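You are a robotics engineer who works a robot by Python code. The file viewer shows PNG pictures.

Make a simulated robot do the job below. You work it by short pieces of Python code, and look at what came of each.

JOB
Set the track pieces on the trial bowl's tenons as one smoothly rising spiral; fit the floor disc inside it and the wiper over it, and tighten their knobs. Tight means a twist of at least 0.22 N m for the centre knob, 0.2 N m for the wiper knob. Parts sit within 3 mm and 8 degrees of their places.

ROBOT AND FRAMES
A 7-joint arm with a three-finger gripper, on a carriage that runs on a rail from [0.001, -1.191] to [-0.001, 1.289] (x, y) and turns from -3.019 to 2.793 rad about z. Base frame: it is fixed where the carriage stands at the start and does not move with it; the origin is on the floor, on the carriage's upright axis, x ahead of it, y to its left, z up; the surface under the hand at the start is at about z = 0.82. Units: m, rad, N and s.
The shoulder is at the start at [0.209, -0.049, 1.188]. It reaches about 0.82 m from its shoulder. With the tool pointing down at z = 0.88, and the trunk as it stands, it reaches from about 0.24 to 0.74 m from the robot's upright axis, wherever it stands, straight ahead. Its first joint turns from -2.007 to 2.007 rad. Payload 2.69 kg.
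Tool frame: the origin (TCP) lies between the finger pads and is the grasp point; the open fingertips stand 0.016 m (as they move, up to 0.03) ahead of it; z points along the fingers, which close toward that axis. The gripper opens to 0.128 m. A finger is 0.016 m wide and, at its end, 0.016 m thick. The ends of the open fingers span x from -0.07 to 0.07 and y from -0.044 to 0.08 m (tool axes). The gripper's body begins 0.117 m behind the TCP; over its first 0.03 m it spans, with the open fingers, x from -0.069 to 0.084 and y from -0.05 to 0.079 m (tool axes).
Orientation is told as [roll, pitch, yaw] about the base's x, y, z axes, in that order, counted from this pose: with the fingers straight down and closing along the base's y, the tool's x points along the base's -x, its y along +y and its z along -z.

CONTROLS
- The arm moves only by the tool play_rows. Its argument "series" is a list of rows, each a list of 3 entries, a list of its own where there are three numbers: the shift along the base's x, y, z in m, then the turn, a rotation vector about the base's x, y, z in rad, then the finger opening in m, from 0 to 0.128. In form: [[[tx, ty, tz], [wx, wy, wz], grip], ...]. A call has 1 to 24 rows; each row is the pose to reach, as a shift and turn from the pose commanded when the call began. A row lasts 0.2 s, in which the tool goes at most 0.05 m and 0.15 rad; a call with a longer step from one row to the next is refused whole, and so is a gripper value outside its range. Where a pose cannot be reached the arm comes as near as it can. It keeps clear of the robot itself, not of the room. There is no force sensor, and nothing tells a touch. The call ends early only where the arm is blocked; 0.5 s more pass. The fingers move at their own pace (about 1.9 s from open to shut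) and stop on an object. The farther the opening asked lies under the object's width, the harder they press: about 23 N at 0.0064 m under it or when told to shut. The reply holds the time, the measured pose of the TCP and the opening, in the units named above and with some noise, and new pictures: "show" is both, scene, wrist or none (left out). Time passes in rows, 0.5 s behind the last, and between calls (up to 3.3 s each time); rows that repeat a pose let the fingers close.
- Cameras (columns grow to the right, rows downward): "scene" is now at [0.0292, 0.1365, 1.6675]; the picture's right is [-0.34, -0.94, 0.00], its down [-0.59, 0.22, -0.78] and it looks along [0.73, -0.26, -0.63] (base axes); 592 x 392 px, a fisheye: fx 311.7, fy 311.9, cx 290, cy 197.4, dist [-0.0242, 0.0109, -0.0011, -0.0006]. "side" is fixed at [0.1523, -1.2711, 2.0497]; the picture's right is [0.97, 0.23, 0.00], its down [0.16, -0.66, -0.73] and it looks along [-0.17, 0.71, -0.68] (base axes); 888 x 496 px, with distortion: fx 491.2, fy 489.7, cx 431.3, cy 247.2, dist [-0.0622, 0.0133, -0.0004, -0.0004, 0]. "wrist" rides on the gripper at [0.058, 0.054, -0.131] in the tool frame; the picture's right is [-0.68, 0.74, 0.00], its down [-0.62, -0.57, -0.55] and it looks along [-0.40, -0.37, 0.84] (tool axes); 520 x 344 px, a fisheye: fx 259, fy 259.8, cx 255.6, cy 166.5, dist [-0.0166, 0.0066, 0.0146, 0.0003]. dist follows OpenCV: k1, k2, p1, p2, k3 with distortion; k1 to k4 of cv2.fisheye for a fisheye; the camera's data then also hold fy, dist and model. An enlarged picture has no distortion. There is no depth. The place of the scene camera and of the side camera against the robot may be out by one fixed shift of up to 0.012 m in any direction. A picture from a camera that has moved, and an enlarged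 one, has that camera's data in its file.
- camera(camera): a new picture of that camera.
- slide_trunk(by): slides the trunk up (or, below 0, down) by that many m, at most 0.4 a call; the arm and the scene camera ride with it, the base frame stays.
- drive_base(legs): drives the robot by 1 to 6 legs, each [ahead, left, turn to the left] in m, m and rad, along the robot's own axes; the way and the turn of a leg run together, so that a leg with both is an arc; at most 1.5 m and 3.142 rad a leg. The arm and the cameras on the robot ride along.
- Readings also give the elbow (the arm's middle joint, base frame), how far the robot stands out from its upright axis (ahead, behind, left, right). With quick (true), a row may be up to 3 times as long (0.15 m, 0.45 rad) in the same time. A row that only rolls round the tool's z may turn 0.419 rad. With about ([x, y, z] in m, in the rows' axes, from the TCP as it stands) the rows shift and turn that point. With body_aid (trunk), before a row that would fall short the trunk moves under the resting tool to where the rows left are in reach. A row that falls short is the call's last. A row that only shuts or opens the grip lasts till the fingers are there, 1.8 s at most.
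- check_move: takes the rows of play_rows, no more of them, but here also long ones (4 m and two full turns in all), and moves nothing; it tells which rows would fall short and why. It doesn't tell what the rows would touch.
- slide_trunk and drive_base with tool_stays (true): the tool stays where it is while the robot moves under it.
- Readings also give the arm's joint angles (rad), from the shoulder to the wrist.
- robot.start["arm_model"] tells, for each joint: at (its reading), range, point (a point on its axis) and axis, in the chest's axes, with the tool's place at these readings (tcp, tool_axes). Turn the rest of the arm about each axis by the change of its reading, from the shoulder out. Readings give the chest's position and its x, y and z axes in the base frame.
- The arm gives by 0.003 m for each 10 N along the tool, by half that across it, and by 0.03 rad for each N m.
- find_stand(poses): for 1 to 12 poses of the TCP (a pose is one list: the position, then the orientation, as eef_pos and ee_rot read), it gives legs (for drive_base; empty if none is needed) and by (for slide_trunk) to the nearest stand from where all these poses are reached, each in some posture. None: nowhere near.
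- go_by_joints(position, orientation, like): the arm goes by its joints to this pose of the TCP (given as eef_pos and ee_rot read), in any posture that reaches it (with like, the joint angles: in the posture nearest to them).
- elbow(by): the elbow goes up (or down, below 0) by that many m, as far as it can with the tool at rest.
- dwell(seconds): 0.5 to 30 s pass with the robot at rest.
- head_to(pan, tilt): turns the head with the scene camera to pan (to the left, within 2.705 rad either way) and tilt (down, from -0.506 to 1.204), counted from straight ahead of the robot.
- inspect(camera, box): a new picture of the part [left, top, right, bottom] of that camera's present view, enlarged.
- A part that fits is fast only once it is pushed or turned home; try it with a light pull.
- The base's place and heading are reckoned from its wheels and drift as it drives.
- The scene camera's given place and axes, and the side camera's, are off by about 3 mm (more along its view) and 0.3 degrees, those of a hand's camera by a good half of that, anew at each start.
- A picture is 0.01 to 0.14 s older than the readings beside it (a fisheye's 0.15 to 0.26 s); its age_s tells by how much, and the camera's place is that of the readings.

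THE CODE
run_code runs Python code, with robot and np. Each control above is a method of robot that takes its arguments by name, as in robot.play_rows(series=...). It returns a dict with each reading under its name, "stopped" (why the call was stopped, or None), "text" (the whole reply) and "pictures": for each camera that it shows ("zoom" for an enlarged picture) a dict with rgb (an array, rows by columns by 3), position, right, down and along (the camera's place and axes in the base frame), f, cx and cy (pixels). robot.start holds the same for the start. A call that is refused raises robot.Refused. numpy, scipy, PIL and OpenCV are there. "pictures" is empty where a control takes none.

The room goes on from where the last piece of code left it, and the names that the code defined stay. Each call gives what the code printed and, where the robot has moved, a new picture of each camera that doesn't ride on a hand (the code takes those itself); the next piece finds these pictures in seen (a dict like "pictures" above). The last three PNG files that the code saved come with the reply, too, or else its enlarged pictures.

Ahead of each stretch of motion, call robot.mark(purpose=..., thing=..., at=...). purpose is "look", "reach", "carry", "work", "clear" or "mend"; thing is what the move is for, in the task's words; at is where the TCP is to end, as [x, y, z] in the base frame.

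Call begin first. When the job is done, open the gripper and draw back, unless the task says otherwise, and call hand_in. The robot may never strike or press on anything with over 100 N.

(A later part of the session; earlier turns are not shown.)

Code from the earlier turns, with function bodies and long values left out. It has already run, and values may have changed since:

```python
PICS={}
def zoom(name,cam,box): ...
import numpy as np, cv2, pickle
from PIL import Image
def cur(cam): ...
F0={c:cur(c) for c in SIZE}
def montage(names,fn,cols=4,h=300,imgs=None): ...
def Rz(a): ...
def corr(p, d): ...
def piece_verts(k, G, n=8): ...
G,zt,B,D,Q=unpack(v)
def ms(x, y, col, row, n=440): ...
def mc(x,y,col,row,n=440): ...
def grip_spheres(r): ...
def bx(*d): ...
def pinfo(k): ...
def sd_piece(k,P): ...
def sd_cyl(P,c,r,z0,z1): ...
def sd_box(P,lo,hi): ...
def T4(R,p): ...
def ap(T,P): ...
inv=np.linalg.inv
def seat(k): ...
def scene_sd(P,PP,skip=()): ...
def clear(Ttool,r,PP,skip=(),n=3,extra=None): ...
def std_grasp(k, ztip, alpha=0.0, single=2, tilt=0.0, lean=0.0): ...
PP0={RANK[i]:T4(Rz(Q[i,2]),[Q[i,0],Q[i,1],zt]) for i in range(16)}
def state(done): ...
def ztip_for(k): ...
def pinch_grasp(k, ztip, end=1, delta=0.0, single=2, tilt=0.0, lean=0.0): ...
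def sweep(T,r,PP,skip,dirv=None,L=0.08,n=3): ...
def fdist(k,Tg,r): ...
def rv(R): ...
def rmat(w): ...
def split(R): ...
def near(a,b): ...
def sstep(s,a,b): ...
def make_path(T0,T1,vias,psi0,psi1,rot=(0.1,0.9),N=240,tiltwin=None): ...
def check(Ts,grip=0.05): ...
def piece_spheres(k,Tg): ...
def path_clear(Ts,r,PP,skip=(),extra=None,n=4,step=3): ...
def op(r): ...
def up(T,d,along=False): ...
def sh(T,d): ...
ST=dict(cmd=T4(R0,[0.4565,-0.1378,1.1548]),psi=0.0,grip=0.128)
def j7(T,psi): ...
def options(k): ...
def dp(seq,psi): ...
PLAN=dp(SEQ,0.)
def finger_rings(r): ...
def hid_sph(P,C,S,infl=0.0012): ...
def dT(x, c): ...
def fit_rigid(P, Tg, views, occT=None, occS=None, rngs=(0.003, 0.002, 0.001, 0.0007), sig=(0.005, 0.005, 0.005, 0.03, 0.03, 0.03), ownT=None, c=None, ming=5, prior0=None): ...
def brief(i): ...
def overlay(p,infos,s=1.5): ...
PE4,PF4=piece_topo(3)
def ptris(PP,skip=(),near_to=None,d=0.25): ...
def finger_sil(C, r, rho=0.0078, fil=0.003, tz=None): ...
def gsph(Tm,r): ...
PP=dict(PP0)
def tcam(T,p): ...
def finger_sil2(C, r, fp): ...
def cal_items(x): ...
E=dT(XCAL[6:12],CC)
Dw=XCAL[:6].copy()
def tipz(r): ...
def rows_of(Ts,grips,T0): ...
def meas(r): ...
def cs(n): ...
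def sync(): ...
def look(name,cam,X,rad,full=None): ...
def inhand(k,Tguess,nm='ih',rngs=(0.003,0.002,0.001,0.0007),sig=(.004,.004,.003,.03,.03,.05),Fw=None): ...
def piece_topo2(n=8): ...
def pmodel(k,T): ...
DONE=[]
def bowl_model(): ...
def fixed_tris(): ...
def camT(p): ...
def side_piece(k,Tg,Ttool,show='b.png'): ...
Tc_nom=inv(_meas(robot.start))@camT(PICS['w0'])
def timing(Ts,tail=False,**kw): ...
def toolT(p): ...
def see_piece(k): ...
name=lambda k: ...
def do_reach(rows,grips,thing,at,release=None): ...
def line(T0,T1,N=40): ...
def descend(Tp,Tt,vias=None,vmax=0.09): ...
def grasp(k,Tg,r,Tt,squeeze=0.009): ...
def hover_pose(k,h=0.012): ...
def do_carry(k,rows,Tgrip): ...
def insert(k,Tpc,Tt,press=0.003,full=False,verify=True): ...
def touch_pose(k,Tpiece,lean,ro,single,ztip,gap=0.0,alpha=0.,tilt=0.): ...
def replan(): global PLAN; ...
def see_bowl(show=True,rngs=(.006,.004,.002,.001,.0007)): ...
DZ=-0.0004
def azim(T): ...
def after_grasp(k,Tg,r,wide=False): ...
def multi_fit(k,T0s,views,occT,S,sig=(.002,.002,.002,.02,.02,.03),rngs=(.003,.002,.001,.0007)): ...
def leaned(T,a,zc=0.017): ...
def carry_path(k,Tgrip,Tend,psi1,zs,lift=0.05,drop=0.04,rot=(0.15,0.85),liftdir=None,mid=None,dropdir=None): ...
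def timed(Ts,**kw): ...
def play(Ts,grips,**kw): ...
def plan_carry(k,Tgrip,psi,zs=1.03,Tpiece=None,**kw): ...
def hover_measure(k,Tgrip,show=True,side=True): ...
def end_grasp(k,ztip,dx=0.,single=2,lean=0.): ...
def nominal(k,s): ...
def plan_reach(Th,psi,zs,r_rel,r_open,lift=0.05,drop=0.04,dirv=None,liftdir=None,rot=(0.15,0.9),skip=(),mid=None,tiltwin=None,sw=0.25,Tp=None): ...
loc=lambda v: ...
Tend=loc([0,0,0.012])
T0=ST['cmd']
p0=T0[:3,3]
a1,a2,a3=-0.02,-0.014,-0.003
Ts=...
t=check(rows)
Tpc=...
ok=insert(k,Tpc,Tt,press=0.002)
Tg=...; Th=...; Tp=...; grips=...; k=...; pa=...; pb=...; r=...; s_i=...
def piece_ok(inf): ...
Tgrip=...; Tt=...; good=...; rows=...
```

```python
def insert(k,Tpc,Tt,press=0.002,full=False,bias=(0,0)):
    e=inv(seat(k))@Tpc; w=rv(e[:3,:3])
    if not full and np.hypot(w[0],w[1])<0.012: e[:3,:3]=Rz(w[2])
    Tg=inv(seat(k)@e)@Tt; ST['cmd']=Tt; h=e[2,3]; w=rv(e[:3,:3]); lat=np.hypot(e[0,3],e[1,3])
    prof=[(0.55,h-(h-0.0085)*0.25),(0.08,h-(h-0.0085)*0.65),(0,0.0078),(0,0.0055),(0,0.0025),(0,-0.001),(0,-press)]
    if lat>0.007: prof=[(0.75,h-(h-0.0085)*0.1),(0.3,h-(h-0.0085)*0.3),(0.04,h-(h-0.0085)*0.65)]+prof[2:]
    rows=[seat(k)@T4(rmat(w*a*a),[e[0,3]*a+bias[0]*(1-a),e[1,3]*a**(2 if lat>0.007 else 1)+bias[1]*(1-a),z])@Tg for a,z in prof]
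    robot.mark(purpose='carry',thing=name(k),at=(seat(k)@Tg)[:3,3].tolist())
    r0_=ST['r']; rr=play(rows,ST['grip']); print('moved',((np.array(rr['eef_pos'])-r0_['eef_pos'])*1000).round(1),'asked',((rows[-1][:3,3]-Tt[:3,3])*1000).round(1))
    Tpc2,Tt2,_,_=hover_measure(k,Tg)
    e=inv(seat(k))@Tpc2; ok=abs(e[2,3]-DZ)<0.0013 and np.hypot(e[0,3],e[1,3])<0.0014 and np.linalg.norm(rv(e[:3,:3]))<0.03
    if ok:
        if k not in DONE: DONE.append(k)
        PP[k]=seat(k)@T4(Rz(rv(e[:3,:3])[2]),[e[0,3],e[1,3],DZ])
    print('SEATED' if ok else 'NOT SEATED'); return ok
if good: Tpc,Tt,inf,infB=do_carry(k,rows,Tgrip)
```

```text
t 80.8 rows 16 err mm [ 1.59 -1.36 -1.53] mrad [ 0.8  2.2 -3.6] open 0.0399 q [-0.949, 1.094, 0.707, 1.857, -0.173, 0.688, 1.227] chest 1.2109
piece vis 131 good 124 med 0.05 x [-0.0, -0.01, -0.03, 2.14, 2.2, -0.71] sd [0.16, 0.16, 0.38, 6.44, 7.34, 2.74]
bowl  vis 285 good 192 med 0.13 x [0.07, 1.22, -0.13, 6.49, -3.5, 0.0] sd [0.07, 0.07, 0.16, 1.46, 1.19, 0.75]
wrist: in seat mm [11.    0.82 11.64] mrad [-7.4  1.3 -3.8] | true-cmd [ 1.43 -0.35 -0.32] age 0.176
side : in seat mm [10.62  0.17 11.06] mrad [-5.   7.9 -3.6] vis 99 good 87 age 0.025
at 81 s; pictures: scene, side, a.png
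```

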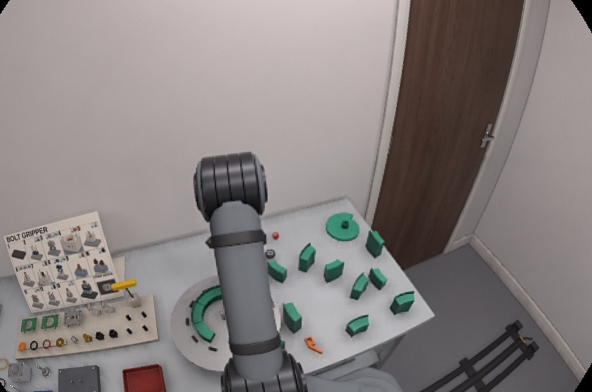

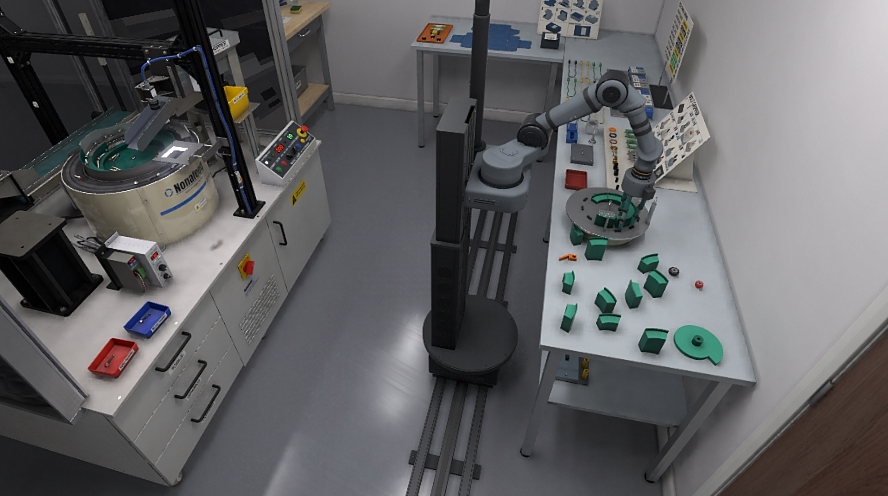

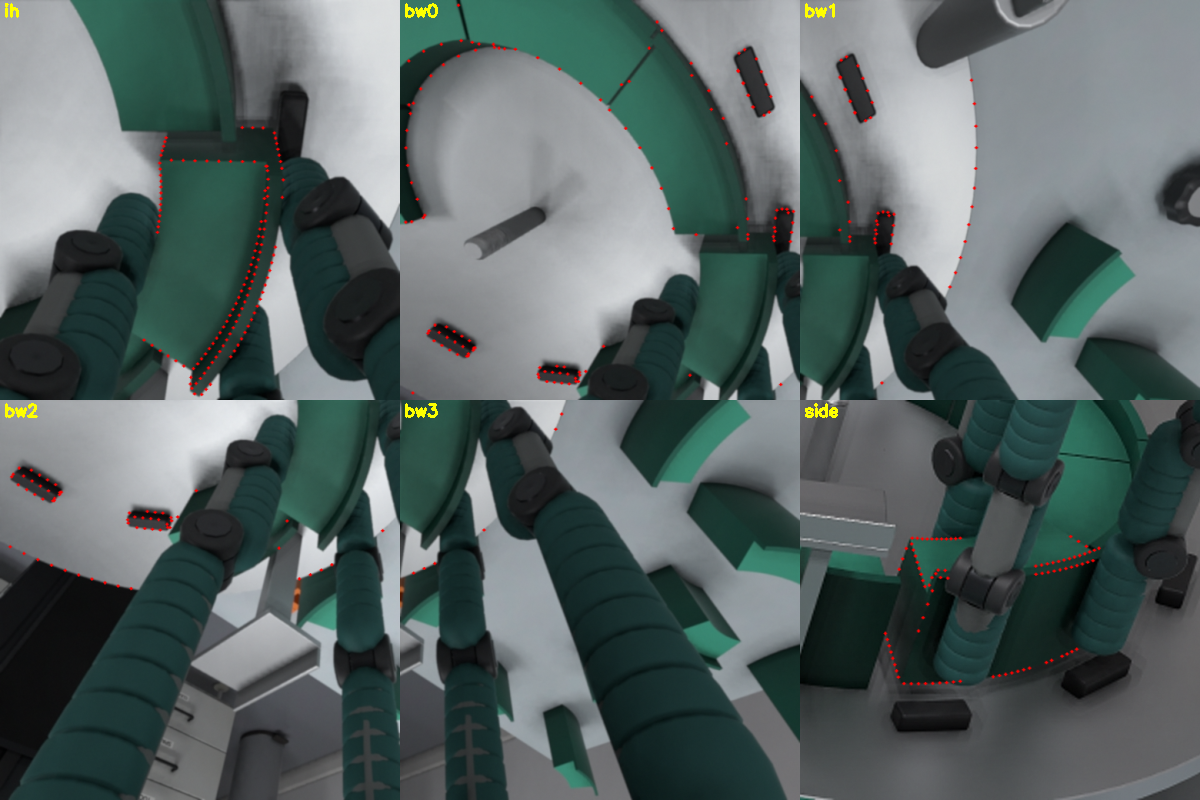

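```python
dd=seat(k)@T4(np.eye(3),[-0.0002,-0.00035,-0.0003])@inv(seat(k))
ok=insert(k,dd@Tpc,dd@Tt,bias=(0.0002,0))
def prep(k,rel_r,hover=None,zs=1.03,**kw):
    global s_i,pa,pb,Tg,r,Tp,Th
    replan(); s_i,pa,pb=PLAN[k]; Tg,r=nominal(k,s_i); Tp=PP[k]@Tg
    print('pick',sweep(Tp,r+0.006,PP,(k,)),'\nplace',sweep(seat(k)@Tg,r+0.004,PP,(k,('t',k))),'\nhover',clear(hover_pose(k)@Tg,r,PP,(k,),extra=piece_spheres(k,Tg),n=4))
    Th=up(Tp,hover or 0.045)
    return plan_reach(Th,pa,zs,rel_r,r+0.006,Tp=Tp,**kw)
if ok: k=6; rows,grips,good=prep(6,0.0285+0.004,lift=0.06,rot=(0.2,0.9))
```

```text
t 82.5 rows 8 err mm [-0.04  0.39  3.53] mrad [ 8.4 -4.6  3.7] open 0.0399 q [-0.974, 1.103, 0.73, 1.878, -0.157, 0.635, 1.246] chest 1.211
moved [-6.1 10.5 -8.9] asked [ -5.4   9.1 -13.3]
piece vis 120 good 114 med 0.05 x [0.11, 0.13, 0.08, 0.53, 10.77, -1.01] sd [0.26, 0.24, 0.53, 8.56, 10.57, 2.78]
bowl  vis 287 good 179 med 0.15 x [-0.35, 1.71, -1.21, 5.6, -6.32, -0.85] sd [0.07, 0.08, 0.15, 1.6, 1.04, 0.75]
wrist: in seat mm [ 0.09 -0.22  0.93] mrad [-9.4  5.8  4.2] | true-cmd [-0.09 -0.13  2.85] age 0.171
side : in seat mm [ 0.03 -0.35 -0.08] mrad [-5.1  5.1  4.9] vis 78 good 72 age 0.02
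NOT SEATED
at 83 s; pictures: scene, side, a.png
```

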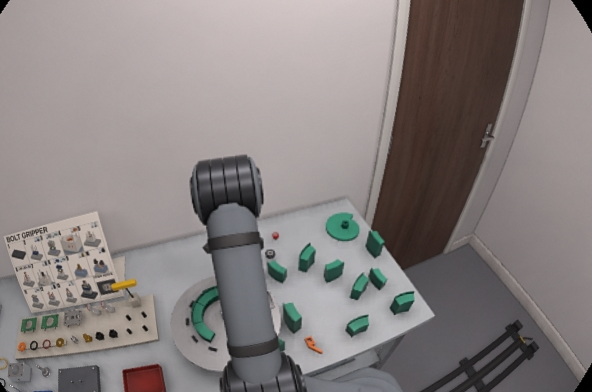

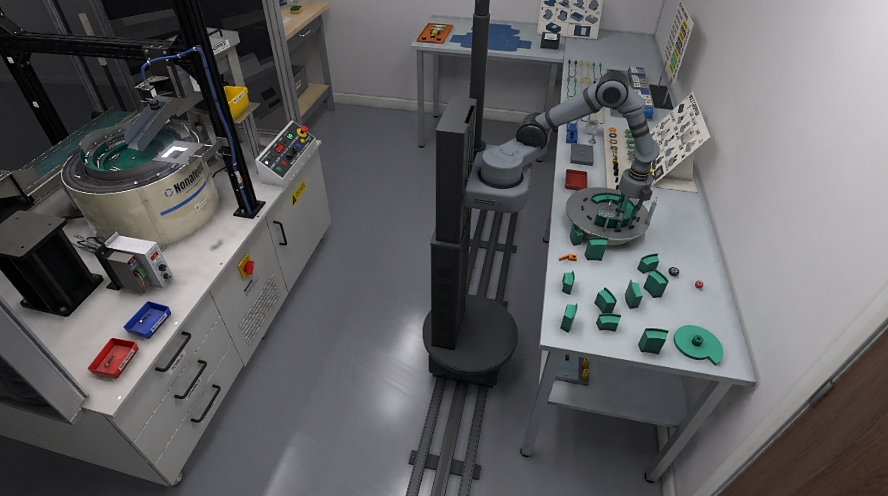

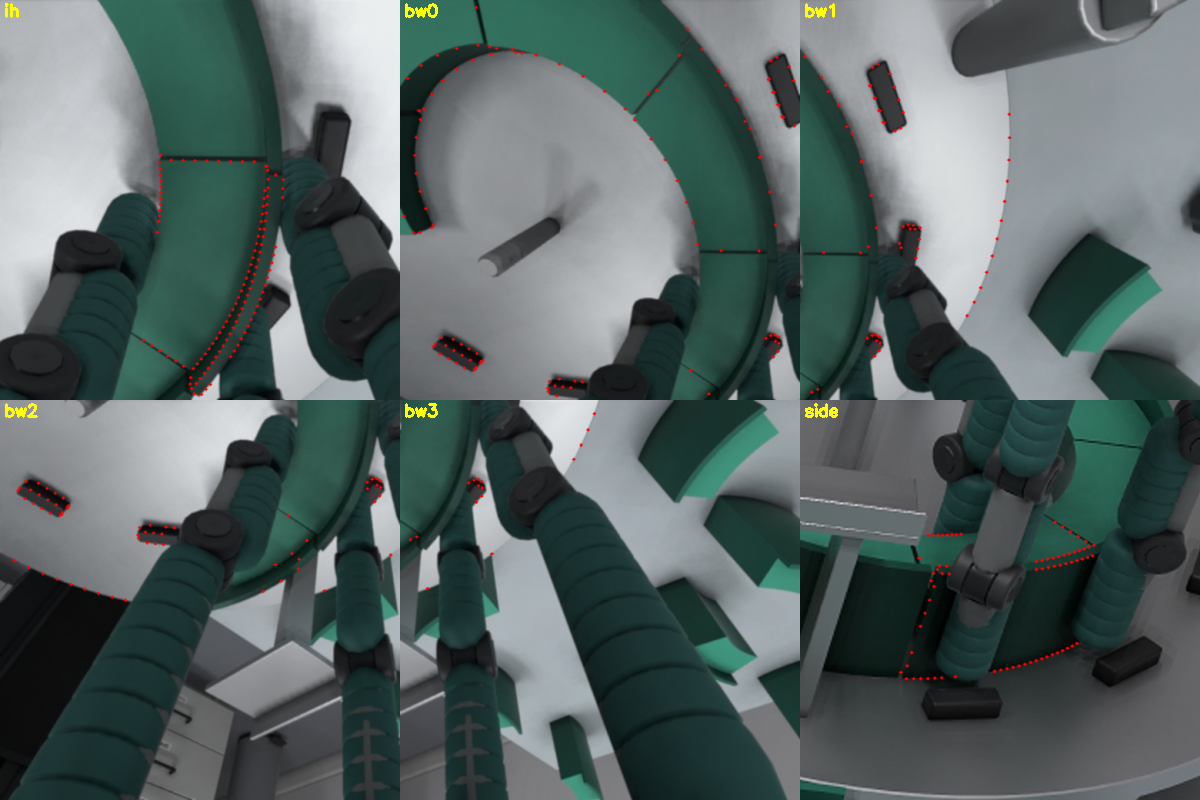

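```python
DONE.append(4); PP[4]=seat(4)@T4(Rz(0.004),[0.0001,-0.0003,DZ])
_hm=hover_measure
import inspect as _insp
def hover_measure(k,Tgrip,show=True):
    Tpc,Tt,inf,infB=_hm(k,Tgrip,show=False,side=False)
    rc=ST['r']['opening']/2+0.008; mid=ap(Tpc,[0,0,pinfo(k)[2]*0.6])
    look('s','side',mid,0.04+pinfo(k)[2]*0.15,F0['side']); ps=cs('s'); P,T_,TT=pmodel(k,Tpc)
    occ0=np.vstack([ptris({j:PP[j] for j in DONE if j!=k}),fixed_tris()])
    d2,inf2=fit_rigid(P,T_,[ps],occ0,gsph(Tt,rc),ownT=TT,sig=(.0006,.0003,.0015,.008,.008,.006),rngs=(.002,.001,.0007),c=Tpc[:3,3])
    e=inv(seat(k))@d2@Tpc; print('side : in seat mm',(e[:3,3]*1000).round(2),'mrad',(rv(e[:3,:3])*1000).round(1),'vis',inf2['n'],'good',inf2['good'])
    if inf2['good']>40 and inf2['good']>0.6*inf2['n']:
        x=inf2['x']/1000*np.array([.6,.6,.7,.5,.5,.5]); Tpc=dT(x,Tpc[:3,3])@Tpc; Tt=sh(Tt,x[:3])
    if show: montage(['ih','bw0','bw1','bw2','bw3','side'],'a.png',cols=3,h=400,imgs=[overlay(cs('ih'),[inf],1)]+[overlay(cs('bw%d'%j),[infB],1) for j in range(4)]+[overlay(ps,[inf2],1)])
    return Tpc,Tt,inf,infB
k=6; rows,grips,good=prep(6,0.0285+0.004,lift=0.06,rot=(0.2,0.9),zs=1.04)
def pick(k,prev,zs=1.03,**kw):
    global Tt,inf,Tgrip,rows,good
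    do_reach(rows,grips,name(k),Tp[:3,3],release=name(prev)); Tt,inf=see_piece(k); good=False
    if piece_ok(inf):
        Tgrip,inf=grasp(k,Tg,r,Tt)
        rows,good=plan_carry(k,Tgrip,pb,zs=zs,**kw)
        good=good and inf['good']>50 and abs(ST['r']['opening']-op(r))<0.003
    else: print('PIECE NOT WHERE EXPECTED')
if good: pick(6,4,drop=0.06,rot=(0.12,0.72))
```

```text
{6: (0, -174, -46), 7: (2, -150, 37), 8: (2, -30, 1), 10: (1, 2, 53), 11: (2, 41, -99), 12: (1, -40, -11), 13: (1, 6, -42), 15: (2, -137, 52), 14: (1, 62, -73), 9: (2, 44, -33)}
pick [(17.8, 'p10'), (21.2, 'table'), (57.2, 'p12')] 
place [(1.3, 'chute'), (6.2, 'p5'), (21.2, 'plate')] 
hover [(4.5, 'p5'), (6.0, 't6'), (7.1, 'chute'), (12.0, 'plate')]
clear [(2.5, 'p4', 0.0), (6.8, 'p3', 0.0), (8.3, 'p5', 0.0), (12.7, 't14', 0.0)] 
 mid [(17.8, 'p6', 1.0), (22.5, 'p10', 1.0), (26.6, 'chute', 0.0)]
20 every row is in reach
t 83.1 rows 1 err mm [ 1.26 -0.11  0.33] mrad [ 8.4 -5.6  3.7] open 0.0482 q [-0.977, 1.107, 0.733, 1.88, -0.155, 0.627, 1.248] chest 1.2108
t 87.5 rows 20 err mm [ 0.52 -1.4  -0.06] mrad [-3.3 -2.8  0.5] open 0.0537 q [-0.271, 1.243, 1.007, 1.36, -0.239, 0.901, 1.817] chest 1.2123
piece 6 vis 185 good 182 med 0.06 x [2.19, 3.45, -1.1, -1.37, -1.52, 0.61] sd [0.12, 0.1, 0.37, 2.04, 2.55, 2.29]
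true-cmd mm [-0.49 -1.35  0.13] mrad [-1.7  0.1  2.7]
t 89.9 rows 6 err mm [ 0.24  1.23 -1.16] mrad [-3.3 -2.8  0.5] open 0.0409 q [-0.276, 1.246, 1.115, 1.337, -0.211, 0.799, 1.848] chest 1.2123
opening 0.0409 expected 0.0413 | in hand vis 155 good 143 med 0.07 x [0.51, 0.44, -0.13, 10.12, -5.75, -14.12] sd [0.14, 0.15, 0.42, 4.11, 4.2, 3.25]
clear [(4.4, 'p5', 0.97), (6.0, 't6', 1.0), (6.6, 'chute', 1.0), (7.5, 'table', 0.0), (12.0, 'plate', 1.0)] 
 mid [(21.6, 'chute', 1.0), (64.2, 'p5', 1.0), (81.8, 'p10', 0.0)]
23 every row is in reach
at 90 s; pictures: scene, side, a.png
```

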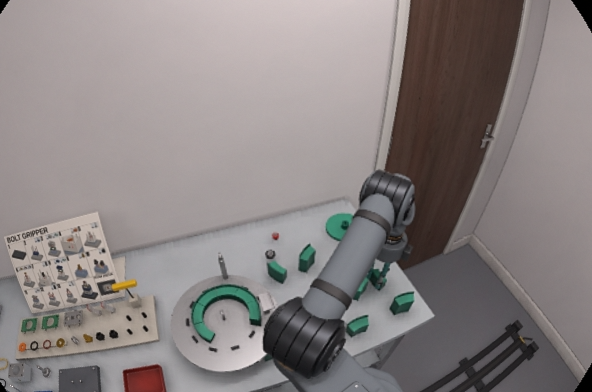

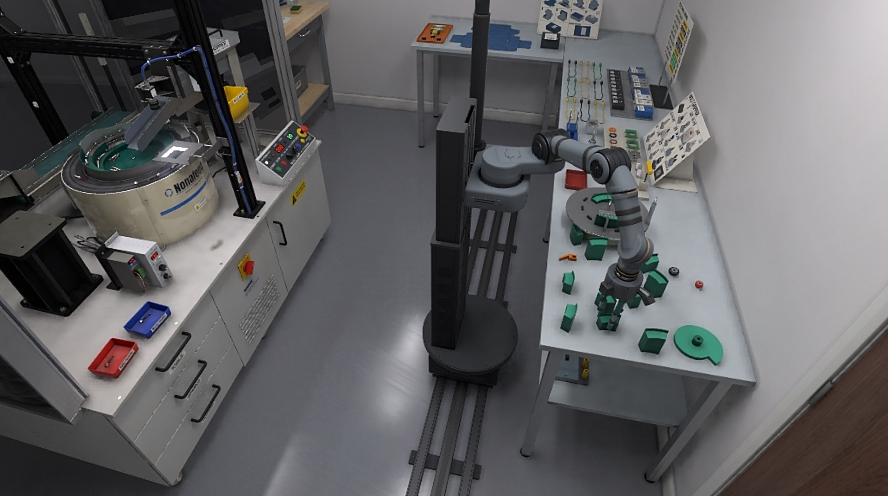

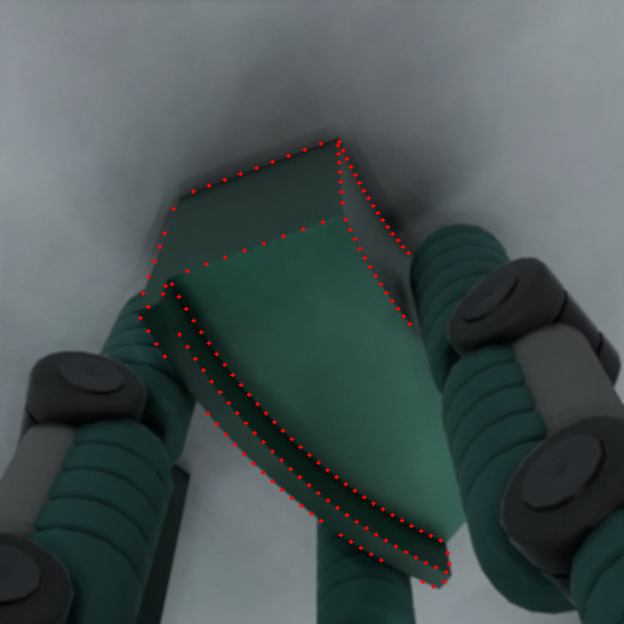

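```python
E0=E.copy(); EW=E.copy()
_cur=cur
def cur(cam):
    global EW
    p=_cur(cam)
    if cam=='wrist': EW=ST['cmd']@inv(camT(p)@inv(Tc_nom))
    return p
def toolT(p): return EW@camT(p)@inv(Tc_nom)
def cs(n):
    p=PICS[n]
    return tcam(EW,corr(p,Dw)) if p['cam']=='wrist' else corr(p,D[p['cam']])
for dr in (0,0.002,0.003): print(dr,sweep(seat(6)@Tgrip,0.0285+dr,PP,(6,('t',6))))
if good: Tpc,Tt,inf,infB=do_carry(k,rows,Tgrip)
```

```text
0 [(2.7, 'chute'), (5.1, 'p5'), (21.0, 'plate')]
0.002 [(1.5, 'chute'), (4.9, 'p5'), (20.9, 'plate')]
0.003 [(1.0, 'chute'), (5.0, 'p5'), (20.9, 'plate')]
t 95.0 rows 23 err mm [ 1.58 -0.04 -1.99] mrad [ 4.   7.  -4.2] open 0.0411 q [-1.112, 1.265, 0.457, 2.381, -0.072, 0.351, 0.534] chest 1.2086
piece vis 155 good 133 med 0.06 x [0.09, 0.05, 0.11, -1.55, -9.85, 6.4] sd [0.08, 0.18, 0.42, 3.91, 3.83, 3.46]
bowl  vis 282 good 207 med 0.14 x [0.62, -0.41, 0.7, 2.14, -11.2, 1.3] sd [0.09, 0.09, 0.13, 1.42, 1.33, 0.95]
wrist: in seat mm [ 1.05 -4.22 11.45] mrad [ 1.9 -3.4  5.1] | true-cmd [ 0.06  0.55 -0.62] age 0.188
side : in seat mm [ 0.75 -3.94 11.  ] mrad [-0.9 -0.5  2.8] vis 95 good 87
at 95 s; pictures: scene, side, a.png
```

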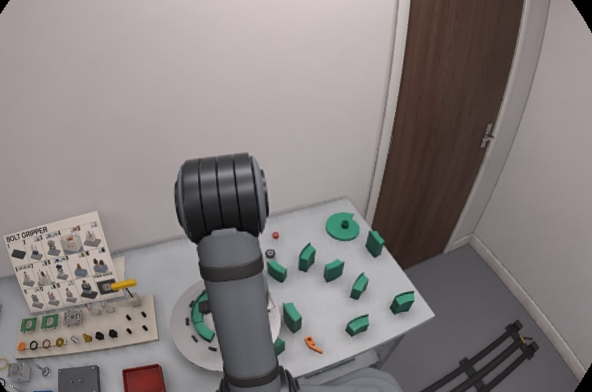

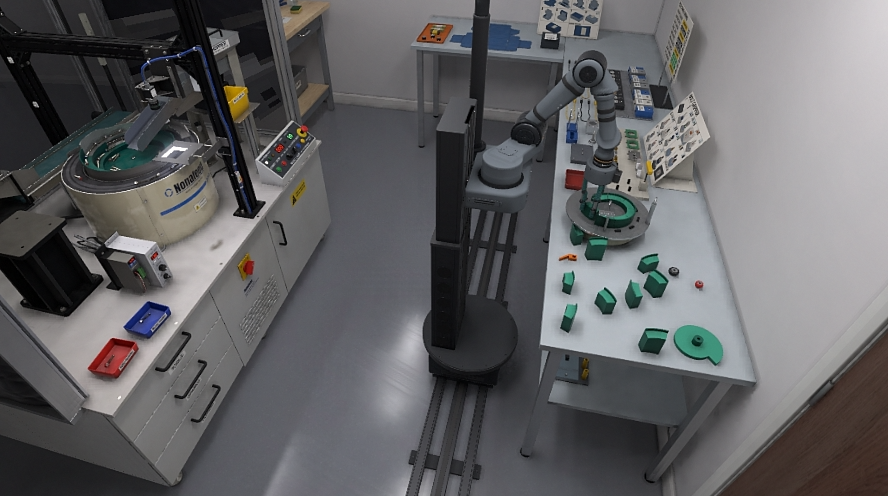

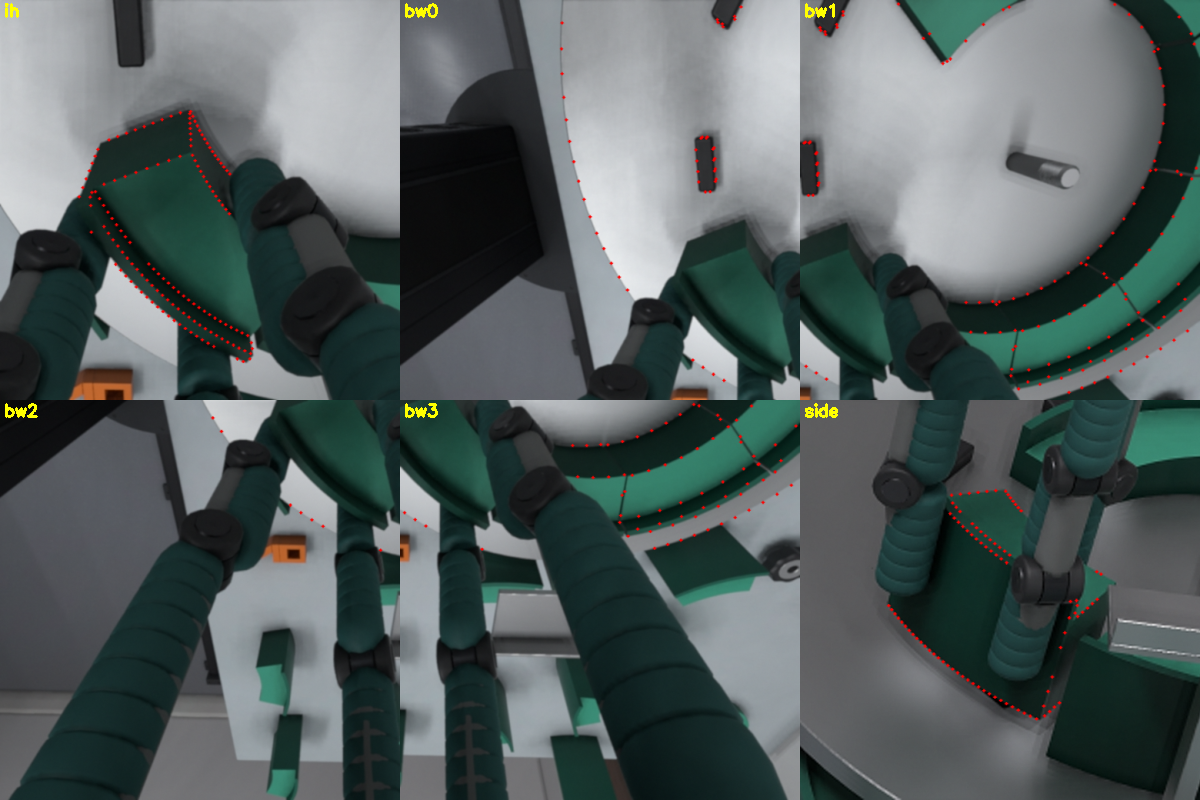

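```python
ok=insert(k,Tpc,Tt)
if ok: k=7; rows,grips,good=prep(7,0.0286+0.0023,lift=0.05,rot=(0.25,0.92),zs=1.02,liftdir=np.array([-0.025,0.02,1]),sw=0.35)
```

```text
t 96.6 rows 7 err mm [0.3  0.1  1.57] mrad [ 6.1 -4.3  1.1] open 0.0411 q [-1.11, 1.269, 0.503, 2.374, -0.059, 0.304, 0.536] chest 1.2087
moved [  2.3  -1.8 -10.5] asked [  3.3  -2.5 -13.1]
piece vis 156 good 126 med 0.07 x [0.03, 0.11, -0.24, -1.98, -1.18, 1.84] sd [0.08, 0.17, 0.39, 3.95, 4.23, 3.12]
bowl  vis 252 good 194 med 0.11 x [0.39, -0.07, -2.25, 1.82, -0.7, -2.29] sd [0.09, 0.11, 0.12, 1.39, 1.29, 1.01]
wrist: in seat mm [ 0.17 -0.32  0.01] mrad [ 3.2 -2.1  4.1] | true-cmd [-0.35  0.15  2.26] age 0.167
side : in seat mm [ 0.06 -0.2  -0.38] mrad [0.6 0.3 3.9] vis 83 good 78
SEATED
{7: (2, -150, 37), 8: (2, -30, 1), 10: (1, 2, 53), 11: (2, 41, -99), 12: (1, -40, -11), 13: (1, 6, -42), 15: (2, -137, 52), 14: (1, 62, -73), 9: (2, 44, -33)}
pick [(25.5, 'table'), (55.8, 'p10'), (75.9, 'wip')] 
place [(5.6, 'p6'), (25.4, 'plate'), (32.4, 'base')] 
hover [(4.8, 'p6'), (6.0, 't7'), (12.0, 'plate'), (17.4, 't8')]
clear [(1.1, 'p6', 0.0), (1.3, 'chute', 0.01), (5.3, 'p5', 0.0), (17.8, 'p7', 1.0)] 
 mid [(17.8, 'p7', 1.0), (18.2, 'chute', 0.21), (48.0, 'p6', 0.0)]
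21 every row is in reach
at 97 s; pictures: scene, side, a.png
```

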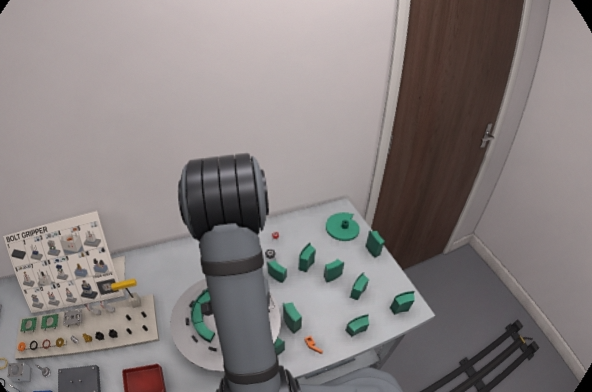

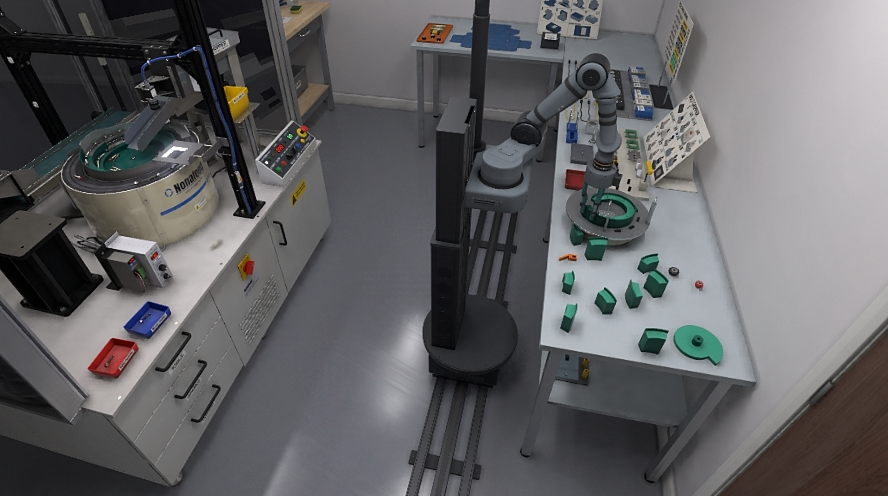

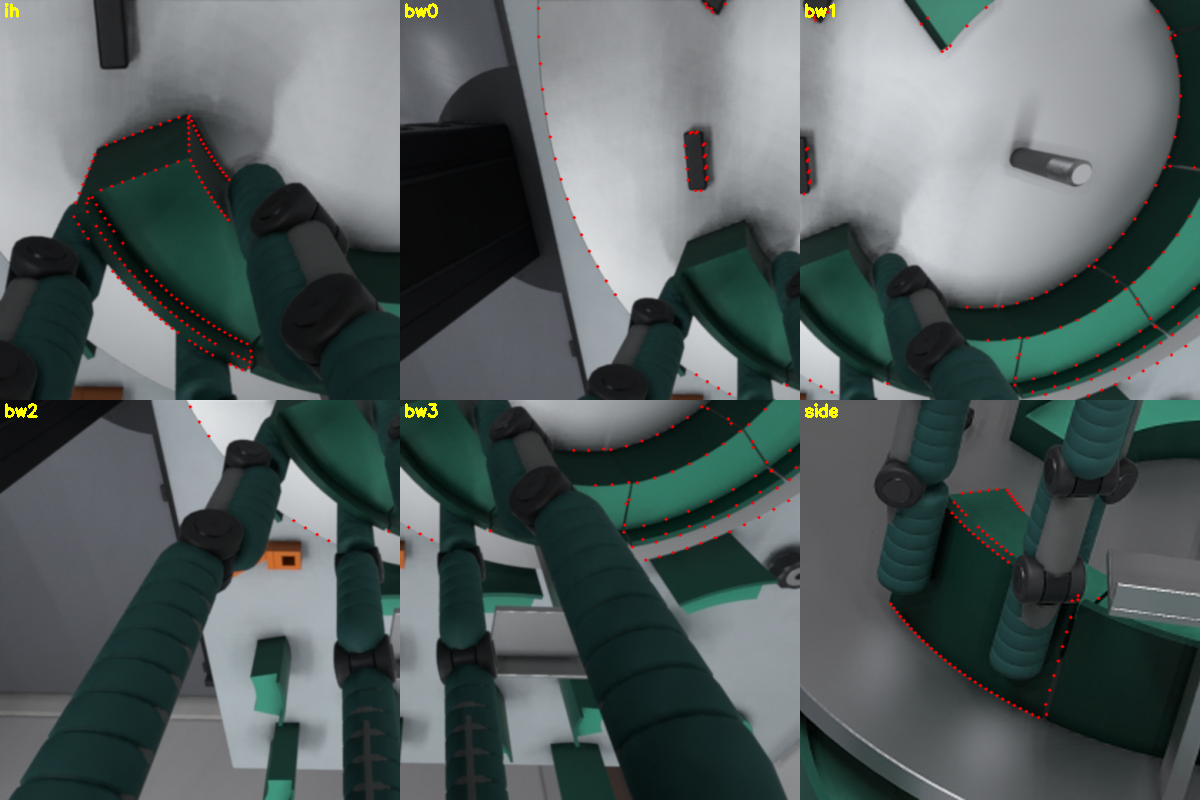

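```python
if good: pick(7,6,drop=0.05,rot=(0.12,0.82),zs=1.02)
```

```text
t 97.2 rows 1 err mm [1.   0.1  0.77] mrad [ 6.1 -4.3  1.1] open 0.0459 q [-1.11, 1.271, 0.506, 2.375, -0.056, 0.3, 0.536] chest 1.2085
t 101.7 rows 21 err mm [ 0.62 -1.57  0.23] mrad [-9.7 -0.3 -1.8] open 0.0526 q [-0.518, 1.581, 0.649, 2.189, -0.106, 0.342, 1.482] chest 1.2037
piece 7 vis 123 good 103 med 0.06 x [-0.15, 1.55, -2.08, 0.97, -3.12, 7.27] sd [0.23, 0.2, 0.54, 2.84, 1.98, 3.77]
true-cmd mm [ 0.37 -1.52  2.06] mrad [-1.   3.1 -7.3]
t 104.0 rows 6 err mm [-0.05  2.36 -1.36] mrad [-8.9 -5.7  6.1] open 0.0405 q [-0.543, 1.606, 0.81, 2.168, -0.065, 0.176, 1.517] chest 1.2037
opening 0.0405 expected 0.0413 | in hand vis 78 good 63 med 0.04 x [1.12, -1.93, 3.33, -4.43, -17.8, -5.18] sd [0.31, 0.35, 0.58, 12.57, 3.17, 11.49]
clear [(4.3, 'p6', 0.93), (6.0, 't7', 1.0), (9.7, 'table', 0.0), (12.0, 'plate', 1.0), (17.4, 't8', 1.0)] 
 mid [(36.2, 'chute', 0.66), (48.9, 'p6', 1.0), (64.0, 'p5', 1.0)]
23 every row is in reach
at 104 s; pictures: scene, side, a.png
```

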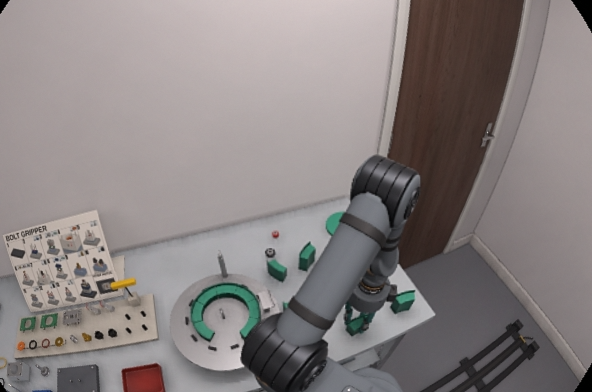

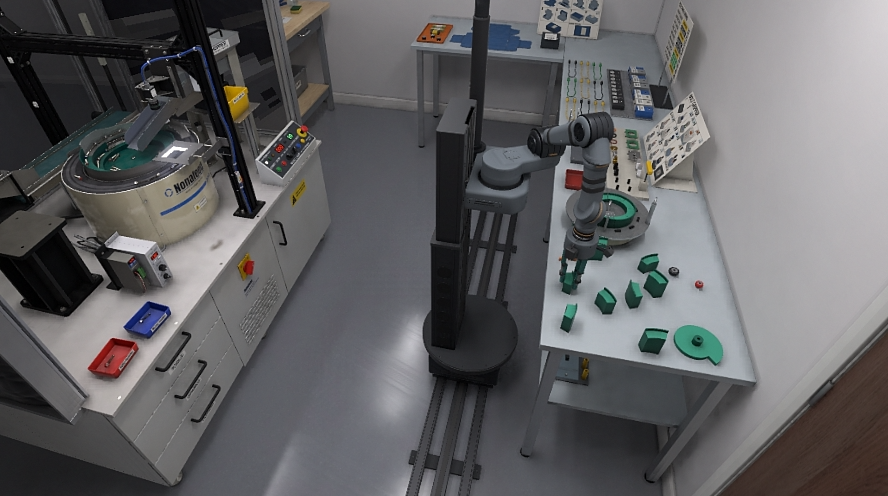

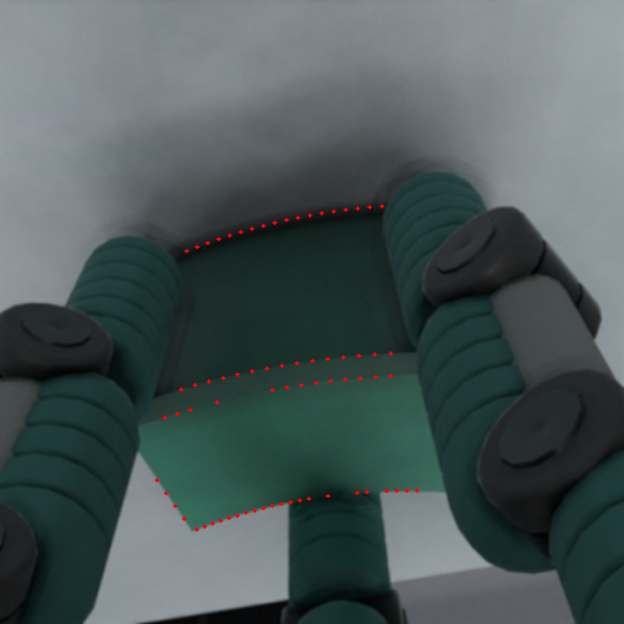

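```python
def fit_local(k,T0,views,occT,S,sig,rngs=(.003,.002,.001,.0007)):
    Ti=inv(T0); P,T_,TT=pmodel(k,np.eye(4))
    dd,inf=fit_rigid(P,T_,[tcam(Ti,p) for p in views],None if occT is None else ap(Ti,occT),None if S is None else np.c_[ap(Ti,S[:,:3]),S[:,3]],ownT=TT,sig=sig,rngs=rngs,c=np.array([0,0,pinfo(k)[2]-0.008]))
    return T0@dd,inf
def after_grasp(k,Tg,r,wide=False):
    Fw=cur('wrist'); Tm=toolT(Fw); rc=ST['r']['opening']/2+0.008; T0=Tm@inv(Tg)
    look('ih','wrist',ap(T0,[0,0,pinfo(k)[2]*0.6]),0.05+pinfo(k)[2]*0.1,Fw); p=cs('ih')
    Tn,inf=fit_local(k,T0,[p],None,gsph(Tm,rc),sig=(.0003,.002,.0015,.008,.008,.02))
    print('opening',ST['r']['opening'],'expected',round(op(r),4),'| in hand',brief(inf)); Image.fromarray(overlay(p,[inf],1.2)).save('a.png')
    return inv(Tn)@Tm,inf
Tgrip,inf=after_grasp(k,Tg,r)
look('s','side',PP[k][:3,3]+[0,0,0.035],0.05,F0['side']); ps=cs('s')
Tn,inf2=fit_local(k,PP[k],[ps],None,gsph(ST['cmd'],r),sig=(.003,.003,.0002,.003,.003,.03)); print('side piece',brief(inf2))
Pf,Tf=finger_sil2(ap(inv(ST['cmd']),ps['position']),0.0283,[0,0,0.02,0.0079,0.003])
dF,infF=fit_rigid(ap(ST['cmd'],Pf),Tf@ST['cmd'][:3,:3].T,[ps],pmodel(k,Tn)[2],c=ST['cmd'][:3,3],sig=(.002,.002,.002,.005,.005,.01)); print('side fingers',brief(infF))
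Image.fromarray(overlay(ps,[inf2,infF],1.2)).save('b.png')
```

```text
opening 0.0405 expected 0.0413 | in hand vis 75 good 59 med 0.06 x [0.09, -1.51, 1.79, -0.26, -8.84, -6.76] sd [0.23, 0.3, 0.41, 7.52, 3.2, 8.51]
side piece vis 143 good 120 med 0.05 x [-0.63, 0.39, -0.01, 0.47, -0.16, -15.68] sd [0.05, 0.23, 0.2, 2.42, 1.94, 2.38]
side fingers vis 69 good 41 med 0.14 x [-0.9, -0.29, -0.74, -1.16, -2.43, -4.09] sd [0.23, 1.32, 1.33, 4.82, 4.27, 3.8]
at 104 s; pictures: a.png, b.png
```

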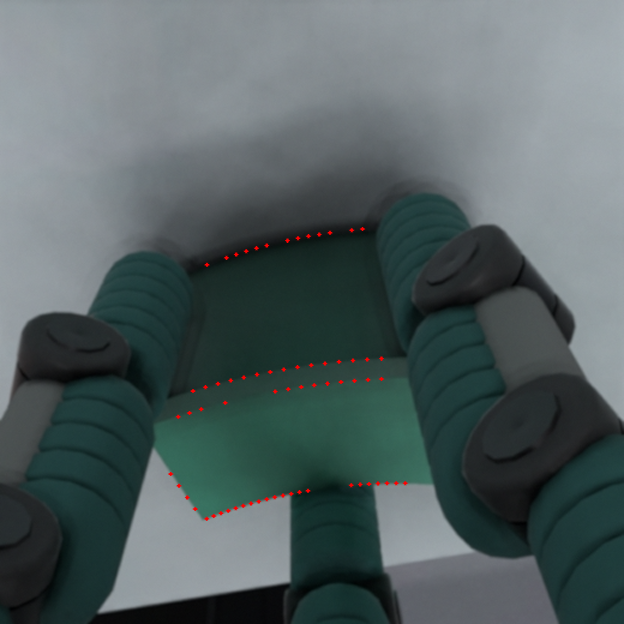

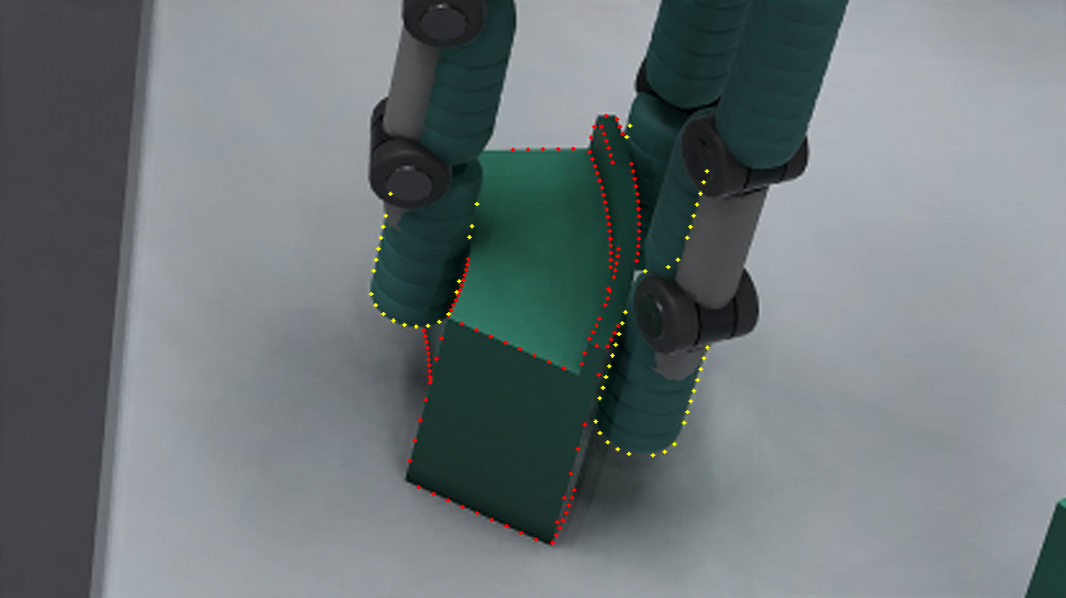

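```python
def hover_measure(k,Tgrip,show=True):
    Fw=cur('wrist'); Tm=toolT(Fw); rc=ST['r']['opening']/2+0.008; T0=Tm@inv(Tgrip); S=gsph(Tm,rc)
    mid=ap(T0,[0,0,pinfo(k)[2]*0.6]); look('ih','wrist',mid,0.05+pinfo(k)[2]*0.1,Fw); p=cs('ih')
    occ0=np.vstack([ptris({j:PP[j] for j in DONE if j!=k}),fixed_tris()])
    Tn,inf=fit_local(k,T0,[p],occ0,S,sig=(.0005,.0015,.001,.015,.01,.015))
    for j,bxx in enumerate(([90,0,290,190],[230,0,430,190],[90,120,290,310],[230,120,430,310])): zoom('bw%d'%j,'wrist',bxx)['cam']='wrist'
    vw=[cs('bw%d'%j) for j in range(4)]
    P,T,own=bowl_model(); ms_=[pmodel(j,PP[j]) for j in DONE if j!=k]
    P=np.vstack([P]+[m[0][::5] for m in ms_]); T=np.vstack([T]+[m[1][::5] for m in ms_]); own=np.vstack([own]+[m[2] for m in ms_])
    dB,infB=fit_rigid(P,T,vw,np.vstack([ap(Tn,piece_verts(k,G,3))[PF4],fixed_tris()]),S,ownT=own,c=seat(k)[:3,3],ming=9,sig=(.003,.003,.003,.008,.008,.008),rngs=(.004,.002,.001,.0007))
    print('piece',brief(inf)); print('bowl ',brief(infB))
    Tpc=inv(dB)@Tn; Tt=inv(dB)@Tm; e=inv(seat(k))@Tpc
    print('wrist: in seat mm',(e[:3,3]*1000).round(2),'mrad',(rv(e[:3,:3])*1000).round(1))
    look('s','side',mid,0.04+pinfo(k)[2]*0.15,F0['side']); ps=cs('s'); P,T_,TT=pmodel(k,Tpc)
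    d2,inf2=fit_rigid(P,T_,[ps],occ0,gsph(Tt,rc),ownT=TT,sig=(.0006,.0003,.0015,.008,.008,.006),rngs=(.002,.001,.0007),c=Tpc[:3,3])
    e=inv(seat(k))@d2@Tpc; print('side : in seat mm',(e[:3,3]*1000).round(2),'mrad',(rv(e[:3,:3])*1000).round(1),'vis',inf2['n'],'good',inf2['good'])
    inf['side']=inf2
    if inf2['good']>40 and inf2['good']>0.6*inf2['n']:
        x=inf2['x']/1000*np.array([.6,.6,.7,.5,.5,.5]); Tpc=dT(x,Tpc[:3,3])@Tpc; Tt=sh(Tt,x[:3])
    if show: montage(['ih','bw0','bw1','bw2','bw3','side'],'a.png',cols=3,h=400,imgs=[overlay(p,[inf],1)]+[overlay(q,[infB],1) for q in vw]+[overlay(ps,[inf2],1)])
    return Tpc,Tt,inf,infB
def options(k):
    o=[]
    for s in ((0,1) if k not in (15,9) else (0,1,2)):
        Tg,r=nominal(k,s); A=PP0[k]@Tg; Bp=seat(k)@Tg; a=split(A[:3,:3])[1]; b=split(Bp[:3,:3])[1]
        for m in (-1,0,1):
            for n in (-1,0,1):
                pa,pb=a+2*np.pi*m,b+2*np.pi*n
                if abs(j7(A,pa))<2.55 and abs(j7(Bp,pb))<2.55 and abs(pa-pb)<3.6: o.append((s,pa,pb))
    return o
rows,good=plan_carry(k,Tgrip,pb,drop=0.05,rot=(0.12,0.82),zs=1.02)
if good: Tpc,Tt,inf,infB=do_carry(k,rows,Tgrip)
```

```text
clear [(4.3, 'p6', 0.93), (6.0, 't7', 1.0), (8.4, 'table', 0.0), (12.0, 'plate', 1.0), (17.4, 't8', 1.0)] 
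 mid [(36.2, 'chute', 0.66), (49.0, 'p6', 1.0), (64.0, 'p5', 1.0)]
24 every row is in reach
t 109.1 rows 24 err mm [-1.09  1.77 -2.6 ] mrad [ 8.6 10.4  3.8] open 0.0405 q [-1.257, 1.218, 0.412, 2.41, -0.075, 0.372, -0.738] chest 1.2024
piece vis 75 good 73 med 0.03 x [-0.13, -0.1, 0.01, -0.57, 6.73, -4.96] sd [0.24, 0.29, 0.43, 10.64, 2.7, 8.51]
bowl  vis 228 good 168 med 0.10 x [2.87, -3.48, 1.32, -6.98, -7.6, -2.89] sd [0.07, 0.21, 0.16, 1.31, 1.15, 1.82]
wrist: in seat mm [ 3.4  -7.52 10.77] mrad [-8.1 -0.4 -2.1]
side : in seat mm [ 2.92 -7.44  9.86] mrad [-2.3 -3.5 -5.4] vis 72 good 69
at 109 s; pictures: scene, side, a.png
```

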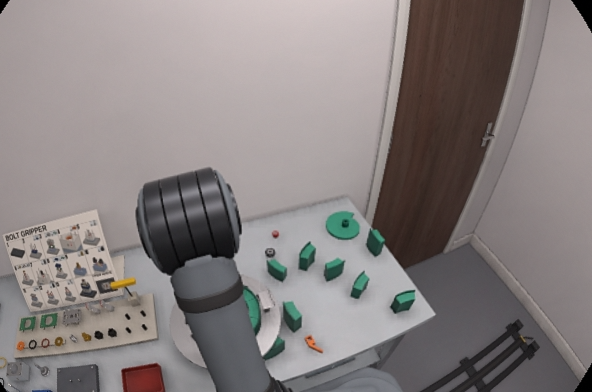

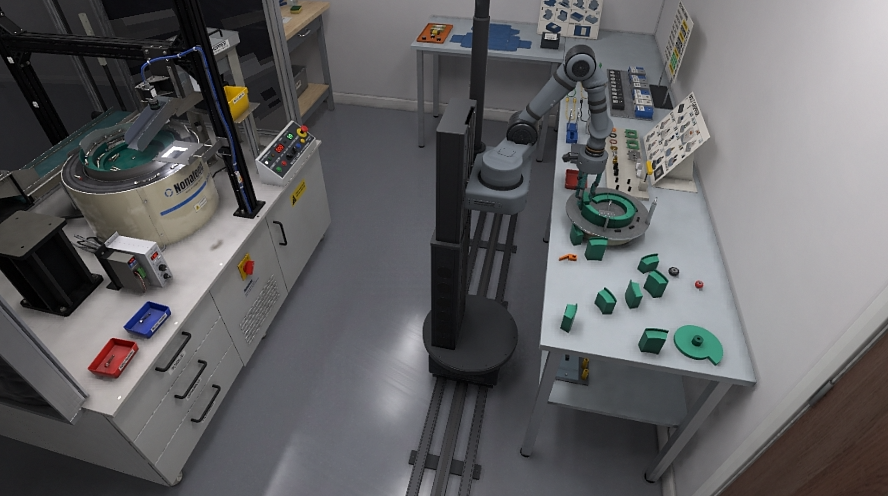

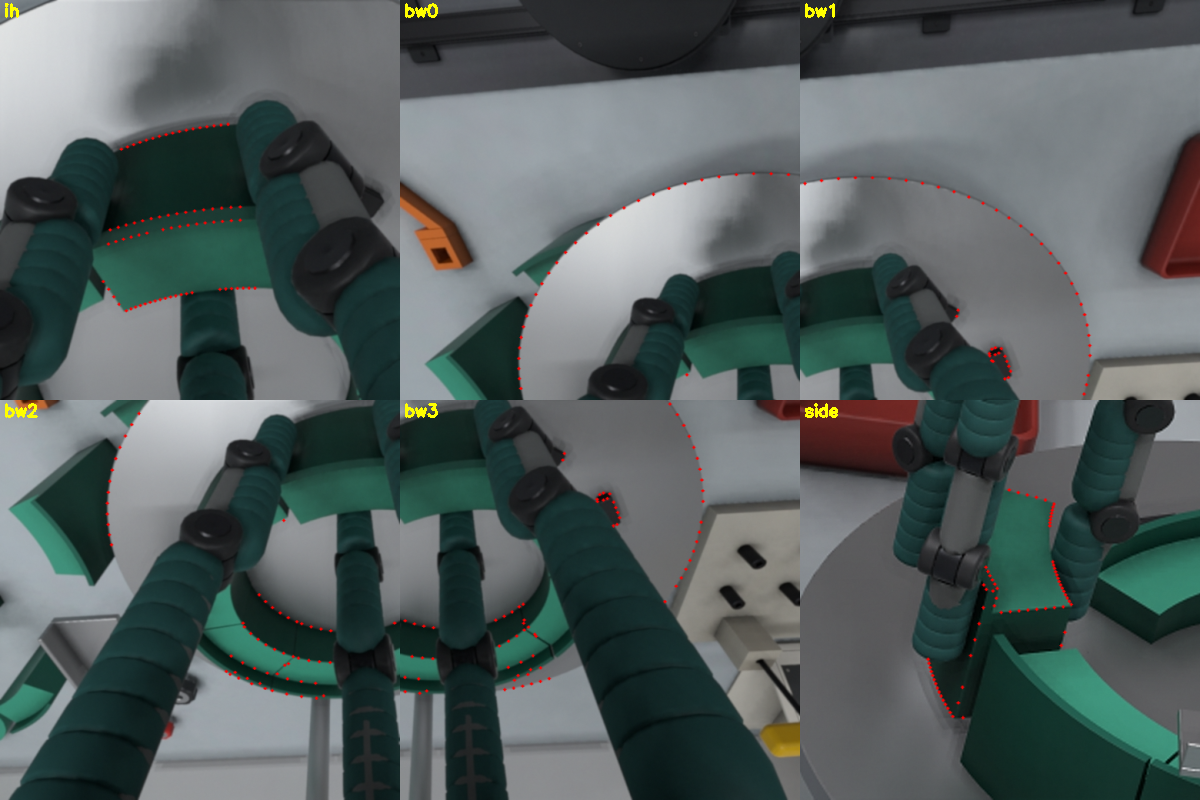

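```python
ok=insert(k,Tpc,Tt)
if ok: k=8; rows,grips,good=prep(8,0.0287+0.004,lift=0.05,rot=(0.15,0.9),zs=1.05)
```

```text
t 110.9 rows 8 err mm [ 3.08 -0.59  1.39] mrad [4.4 2.4 0.1] open 0.0405 q [-1.237, 1.227, 0.456, 2.41, -0.044, 0.325, -0.771] chest 1.2025
moved [  5.7  -6.6 -10. ] asked [  3.7  -7.3 -12.1]
piece vis 75 good 73 med 0.02 x [-0.04, 0.27, -0.02, -0.24, 0.28, -3.19] sd [0.23, 0.28, 0.42, 10.61, 2.64, 8.34]
bowl  vis 268 good 192 med 0.12 x [-0.22, -0.16, -1.5, -2.23, -2.79, 2.1] sd [0.07, 0.17, 0.15, 1.13, 1.09, 1.58]
wrist: in seat mm [-0.27  0.12 -0.52] mrad [-2.7 -2.3 -5.3]
side : in seat mm [-0.44  0.14 -0.5 ] mrad [-0.9 -4.1 -5.8] vis 63 good 59
SEATED
Traceback (most recent call last):
  File "code72", line 3, in <module>
    if ok: k=8; rows,grips,good=prep(8,0.0287+0.004,lift=0.05,rot=(0.15,0.9),zs=1.05)
                                ~~~~^^^^^^^^^^^^^^^^^^^^^^^^^^^^^^^^^^^^^^^^^^^^^^^^^
  File "code65", line 6, in prep
    replan(); s_i,pa,pb=PLAN[k]; Tg,r=nominal(k,s_i); Tp=PP[k]@Tg
    ~~~~~~^^
  File "code41", line 9, in replan
    PLAN={k:(s,a,b) for k,s,a,b in dp([k for k in SEQ if k not in DONE],ST['psi'])}
                                   ~~^^^^^^^^^^^^^^^^^^^^^^^^^^^^^^^^^^^^^^^^^^^^^
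  File "code19", line 104, in dp
    best=[min(((c+abs(pa-p)**1.5+abs(pb-pa)**1.5+(0 if s==2 else 0.3),pb,h+[(k,s,pa,pb)]) for c,p,h in best),key=lambda x:x[0]) for s,pa,pb in options(k)]
          ~~~^^^^^^^^^^^^^^^^^^^^^^^^^^^^^^^^^^^^^^^^^^^^^^^^^^^^^^^^^^^^^^^^^^^^^^^^^^^^^^^^^^^^^^^^^^^^^^^^^^^^^^^^^^^^^^^^^^
ValueError: min() iterable argument is empty
at 111 s; pictures: scene, side, a.png
```

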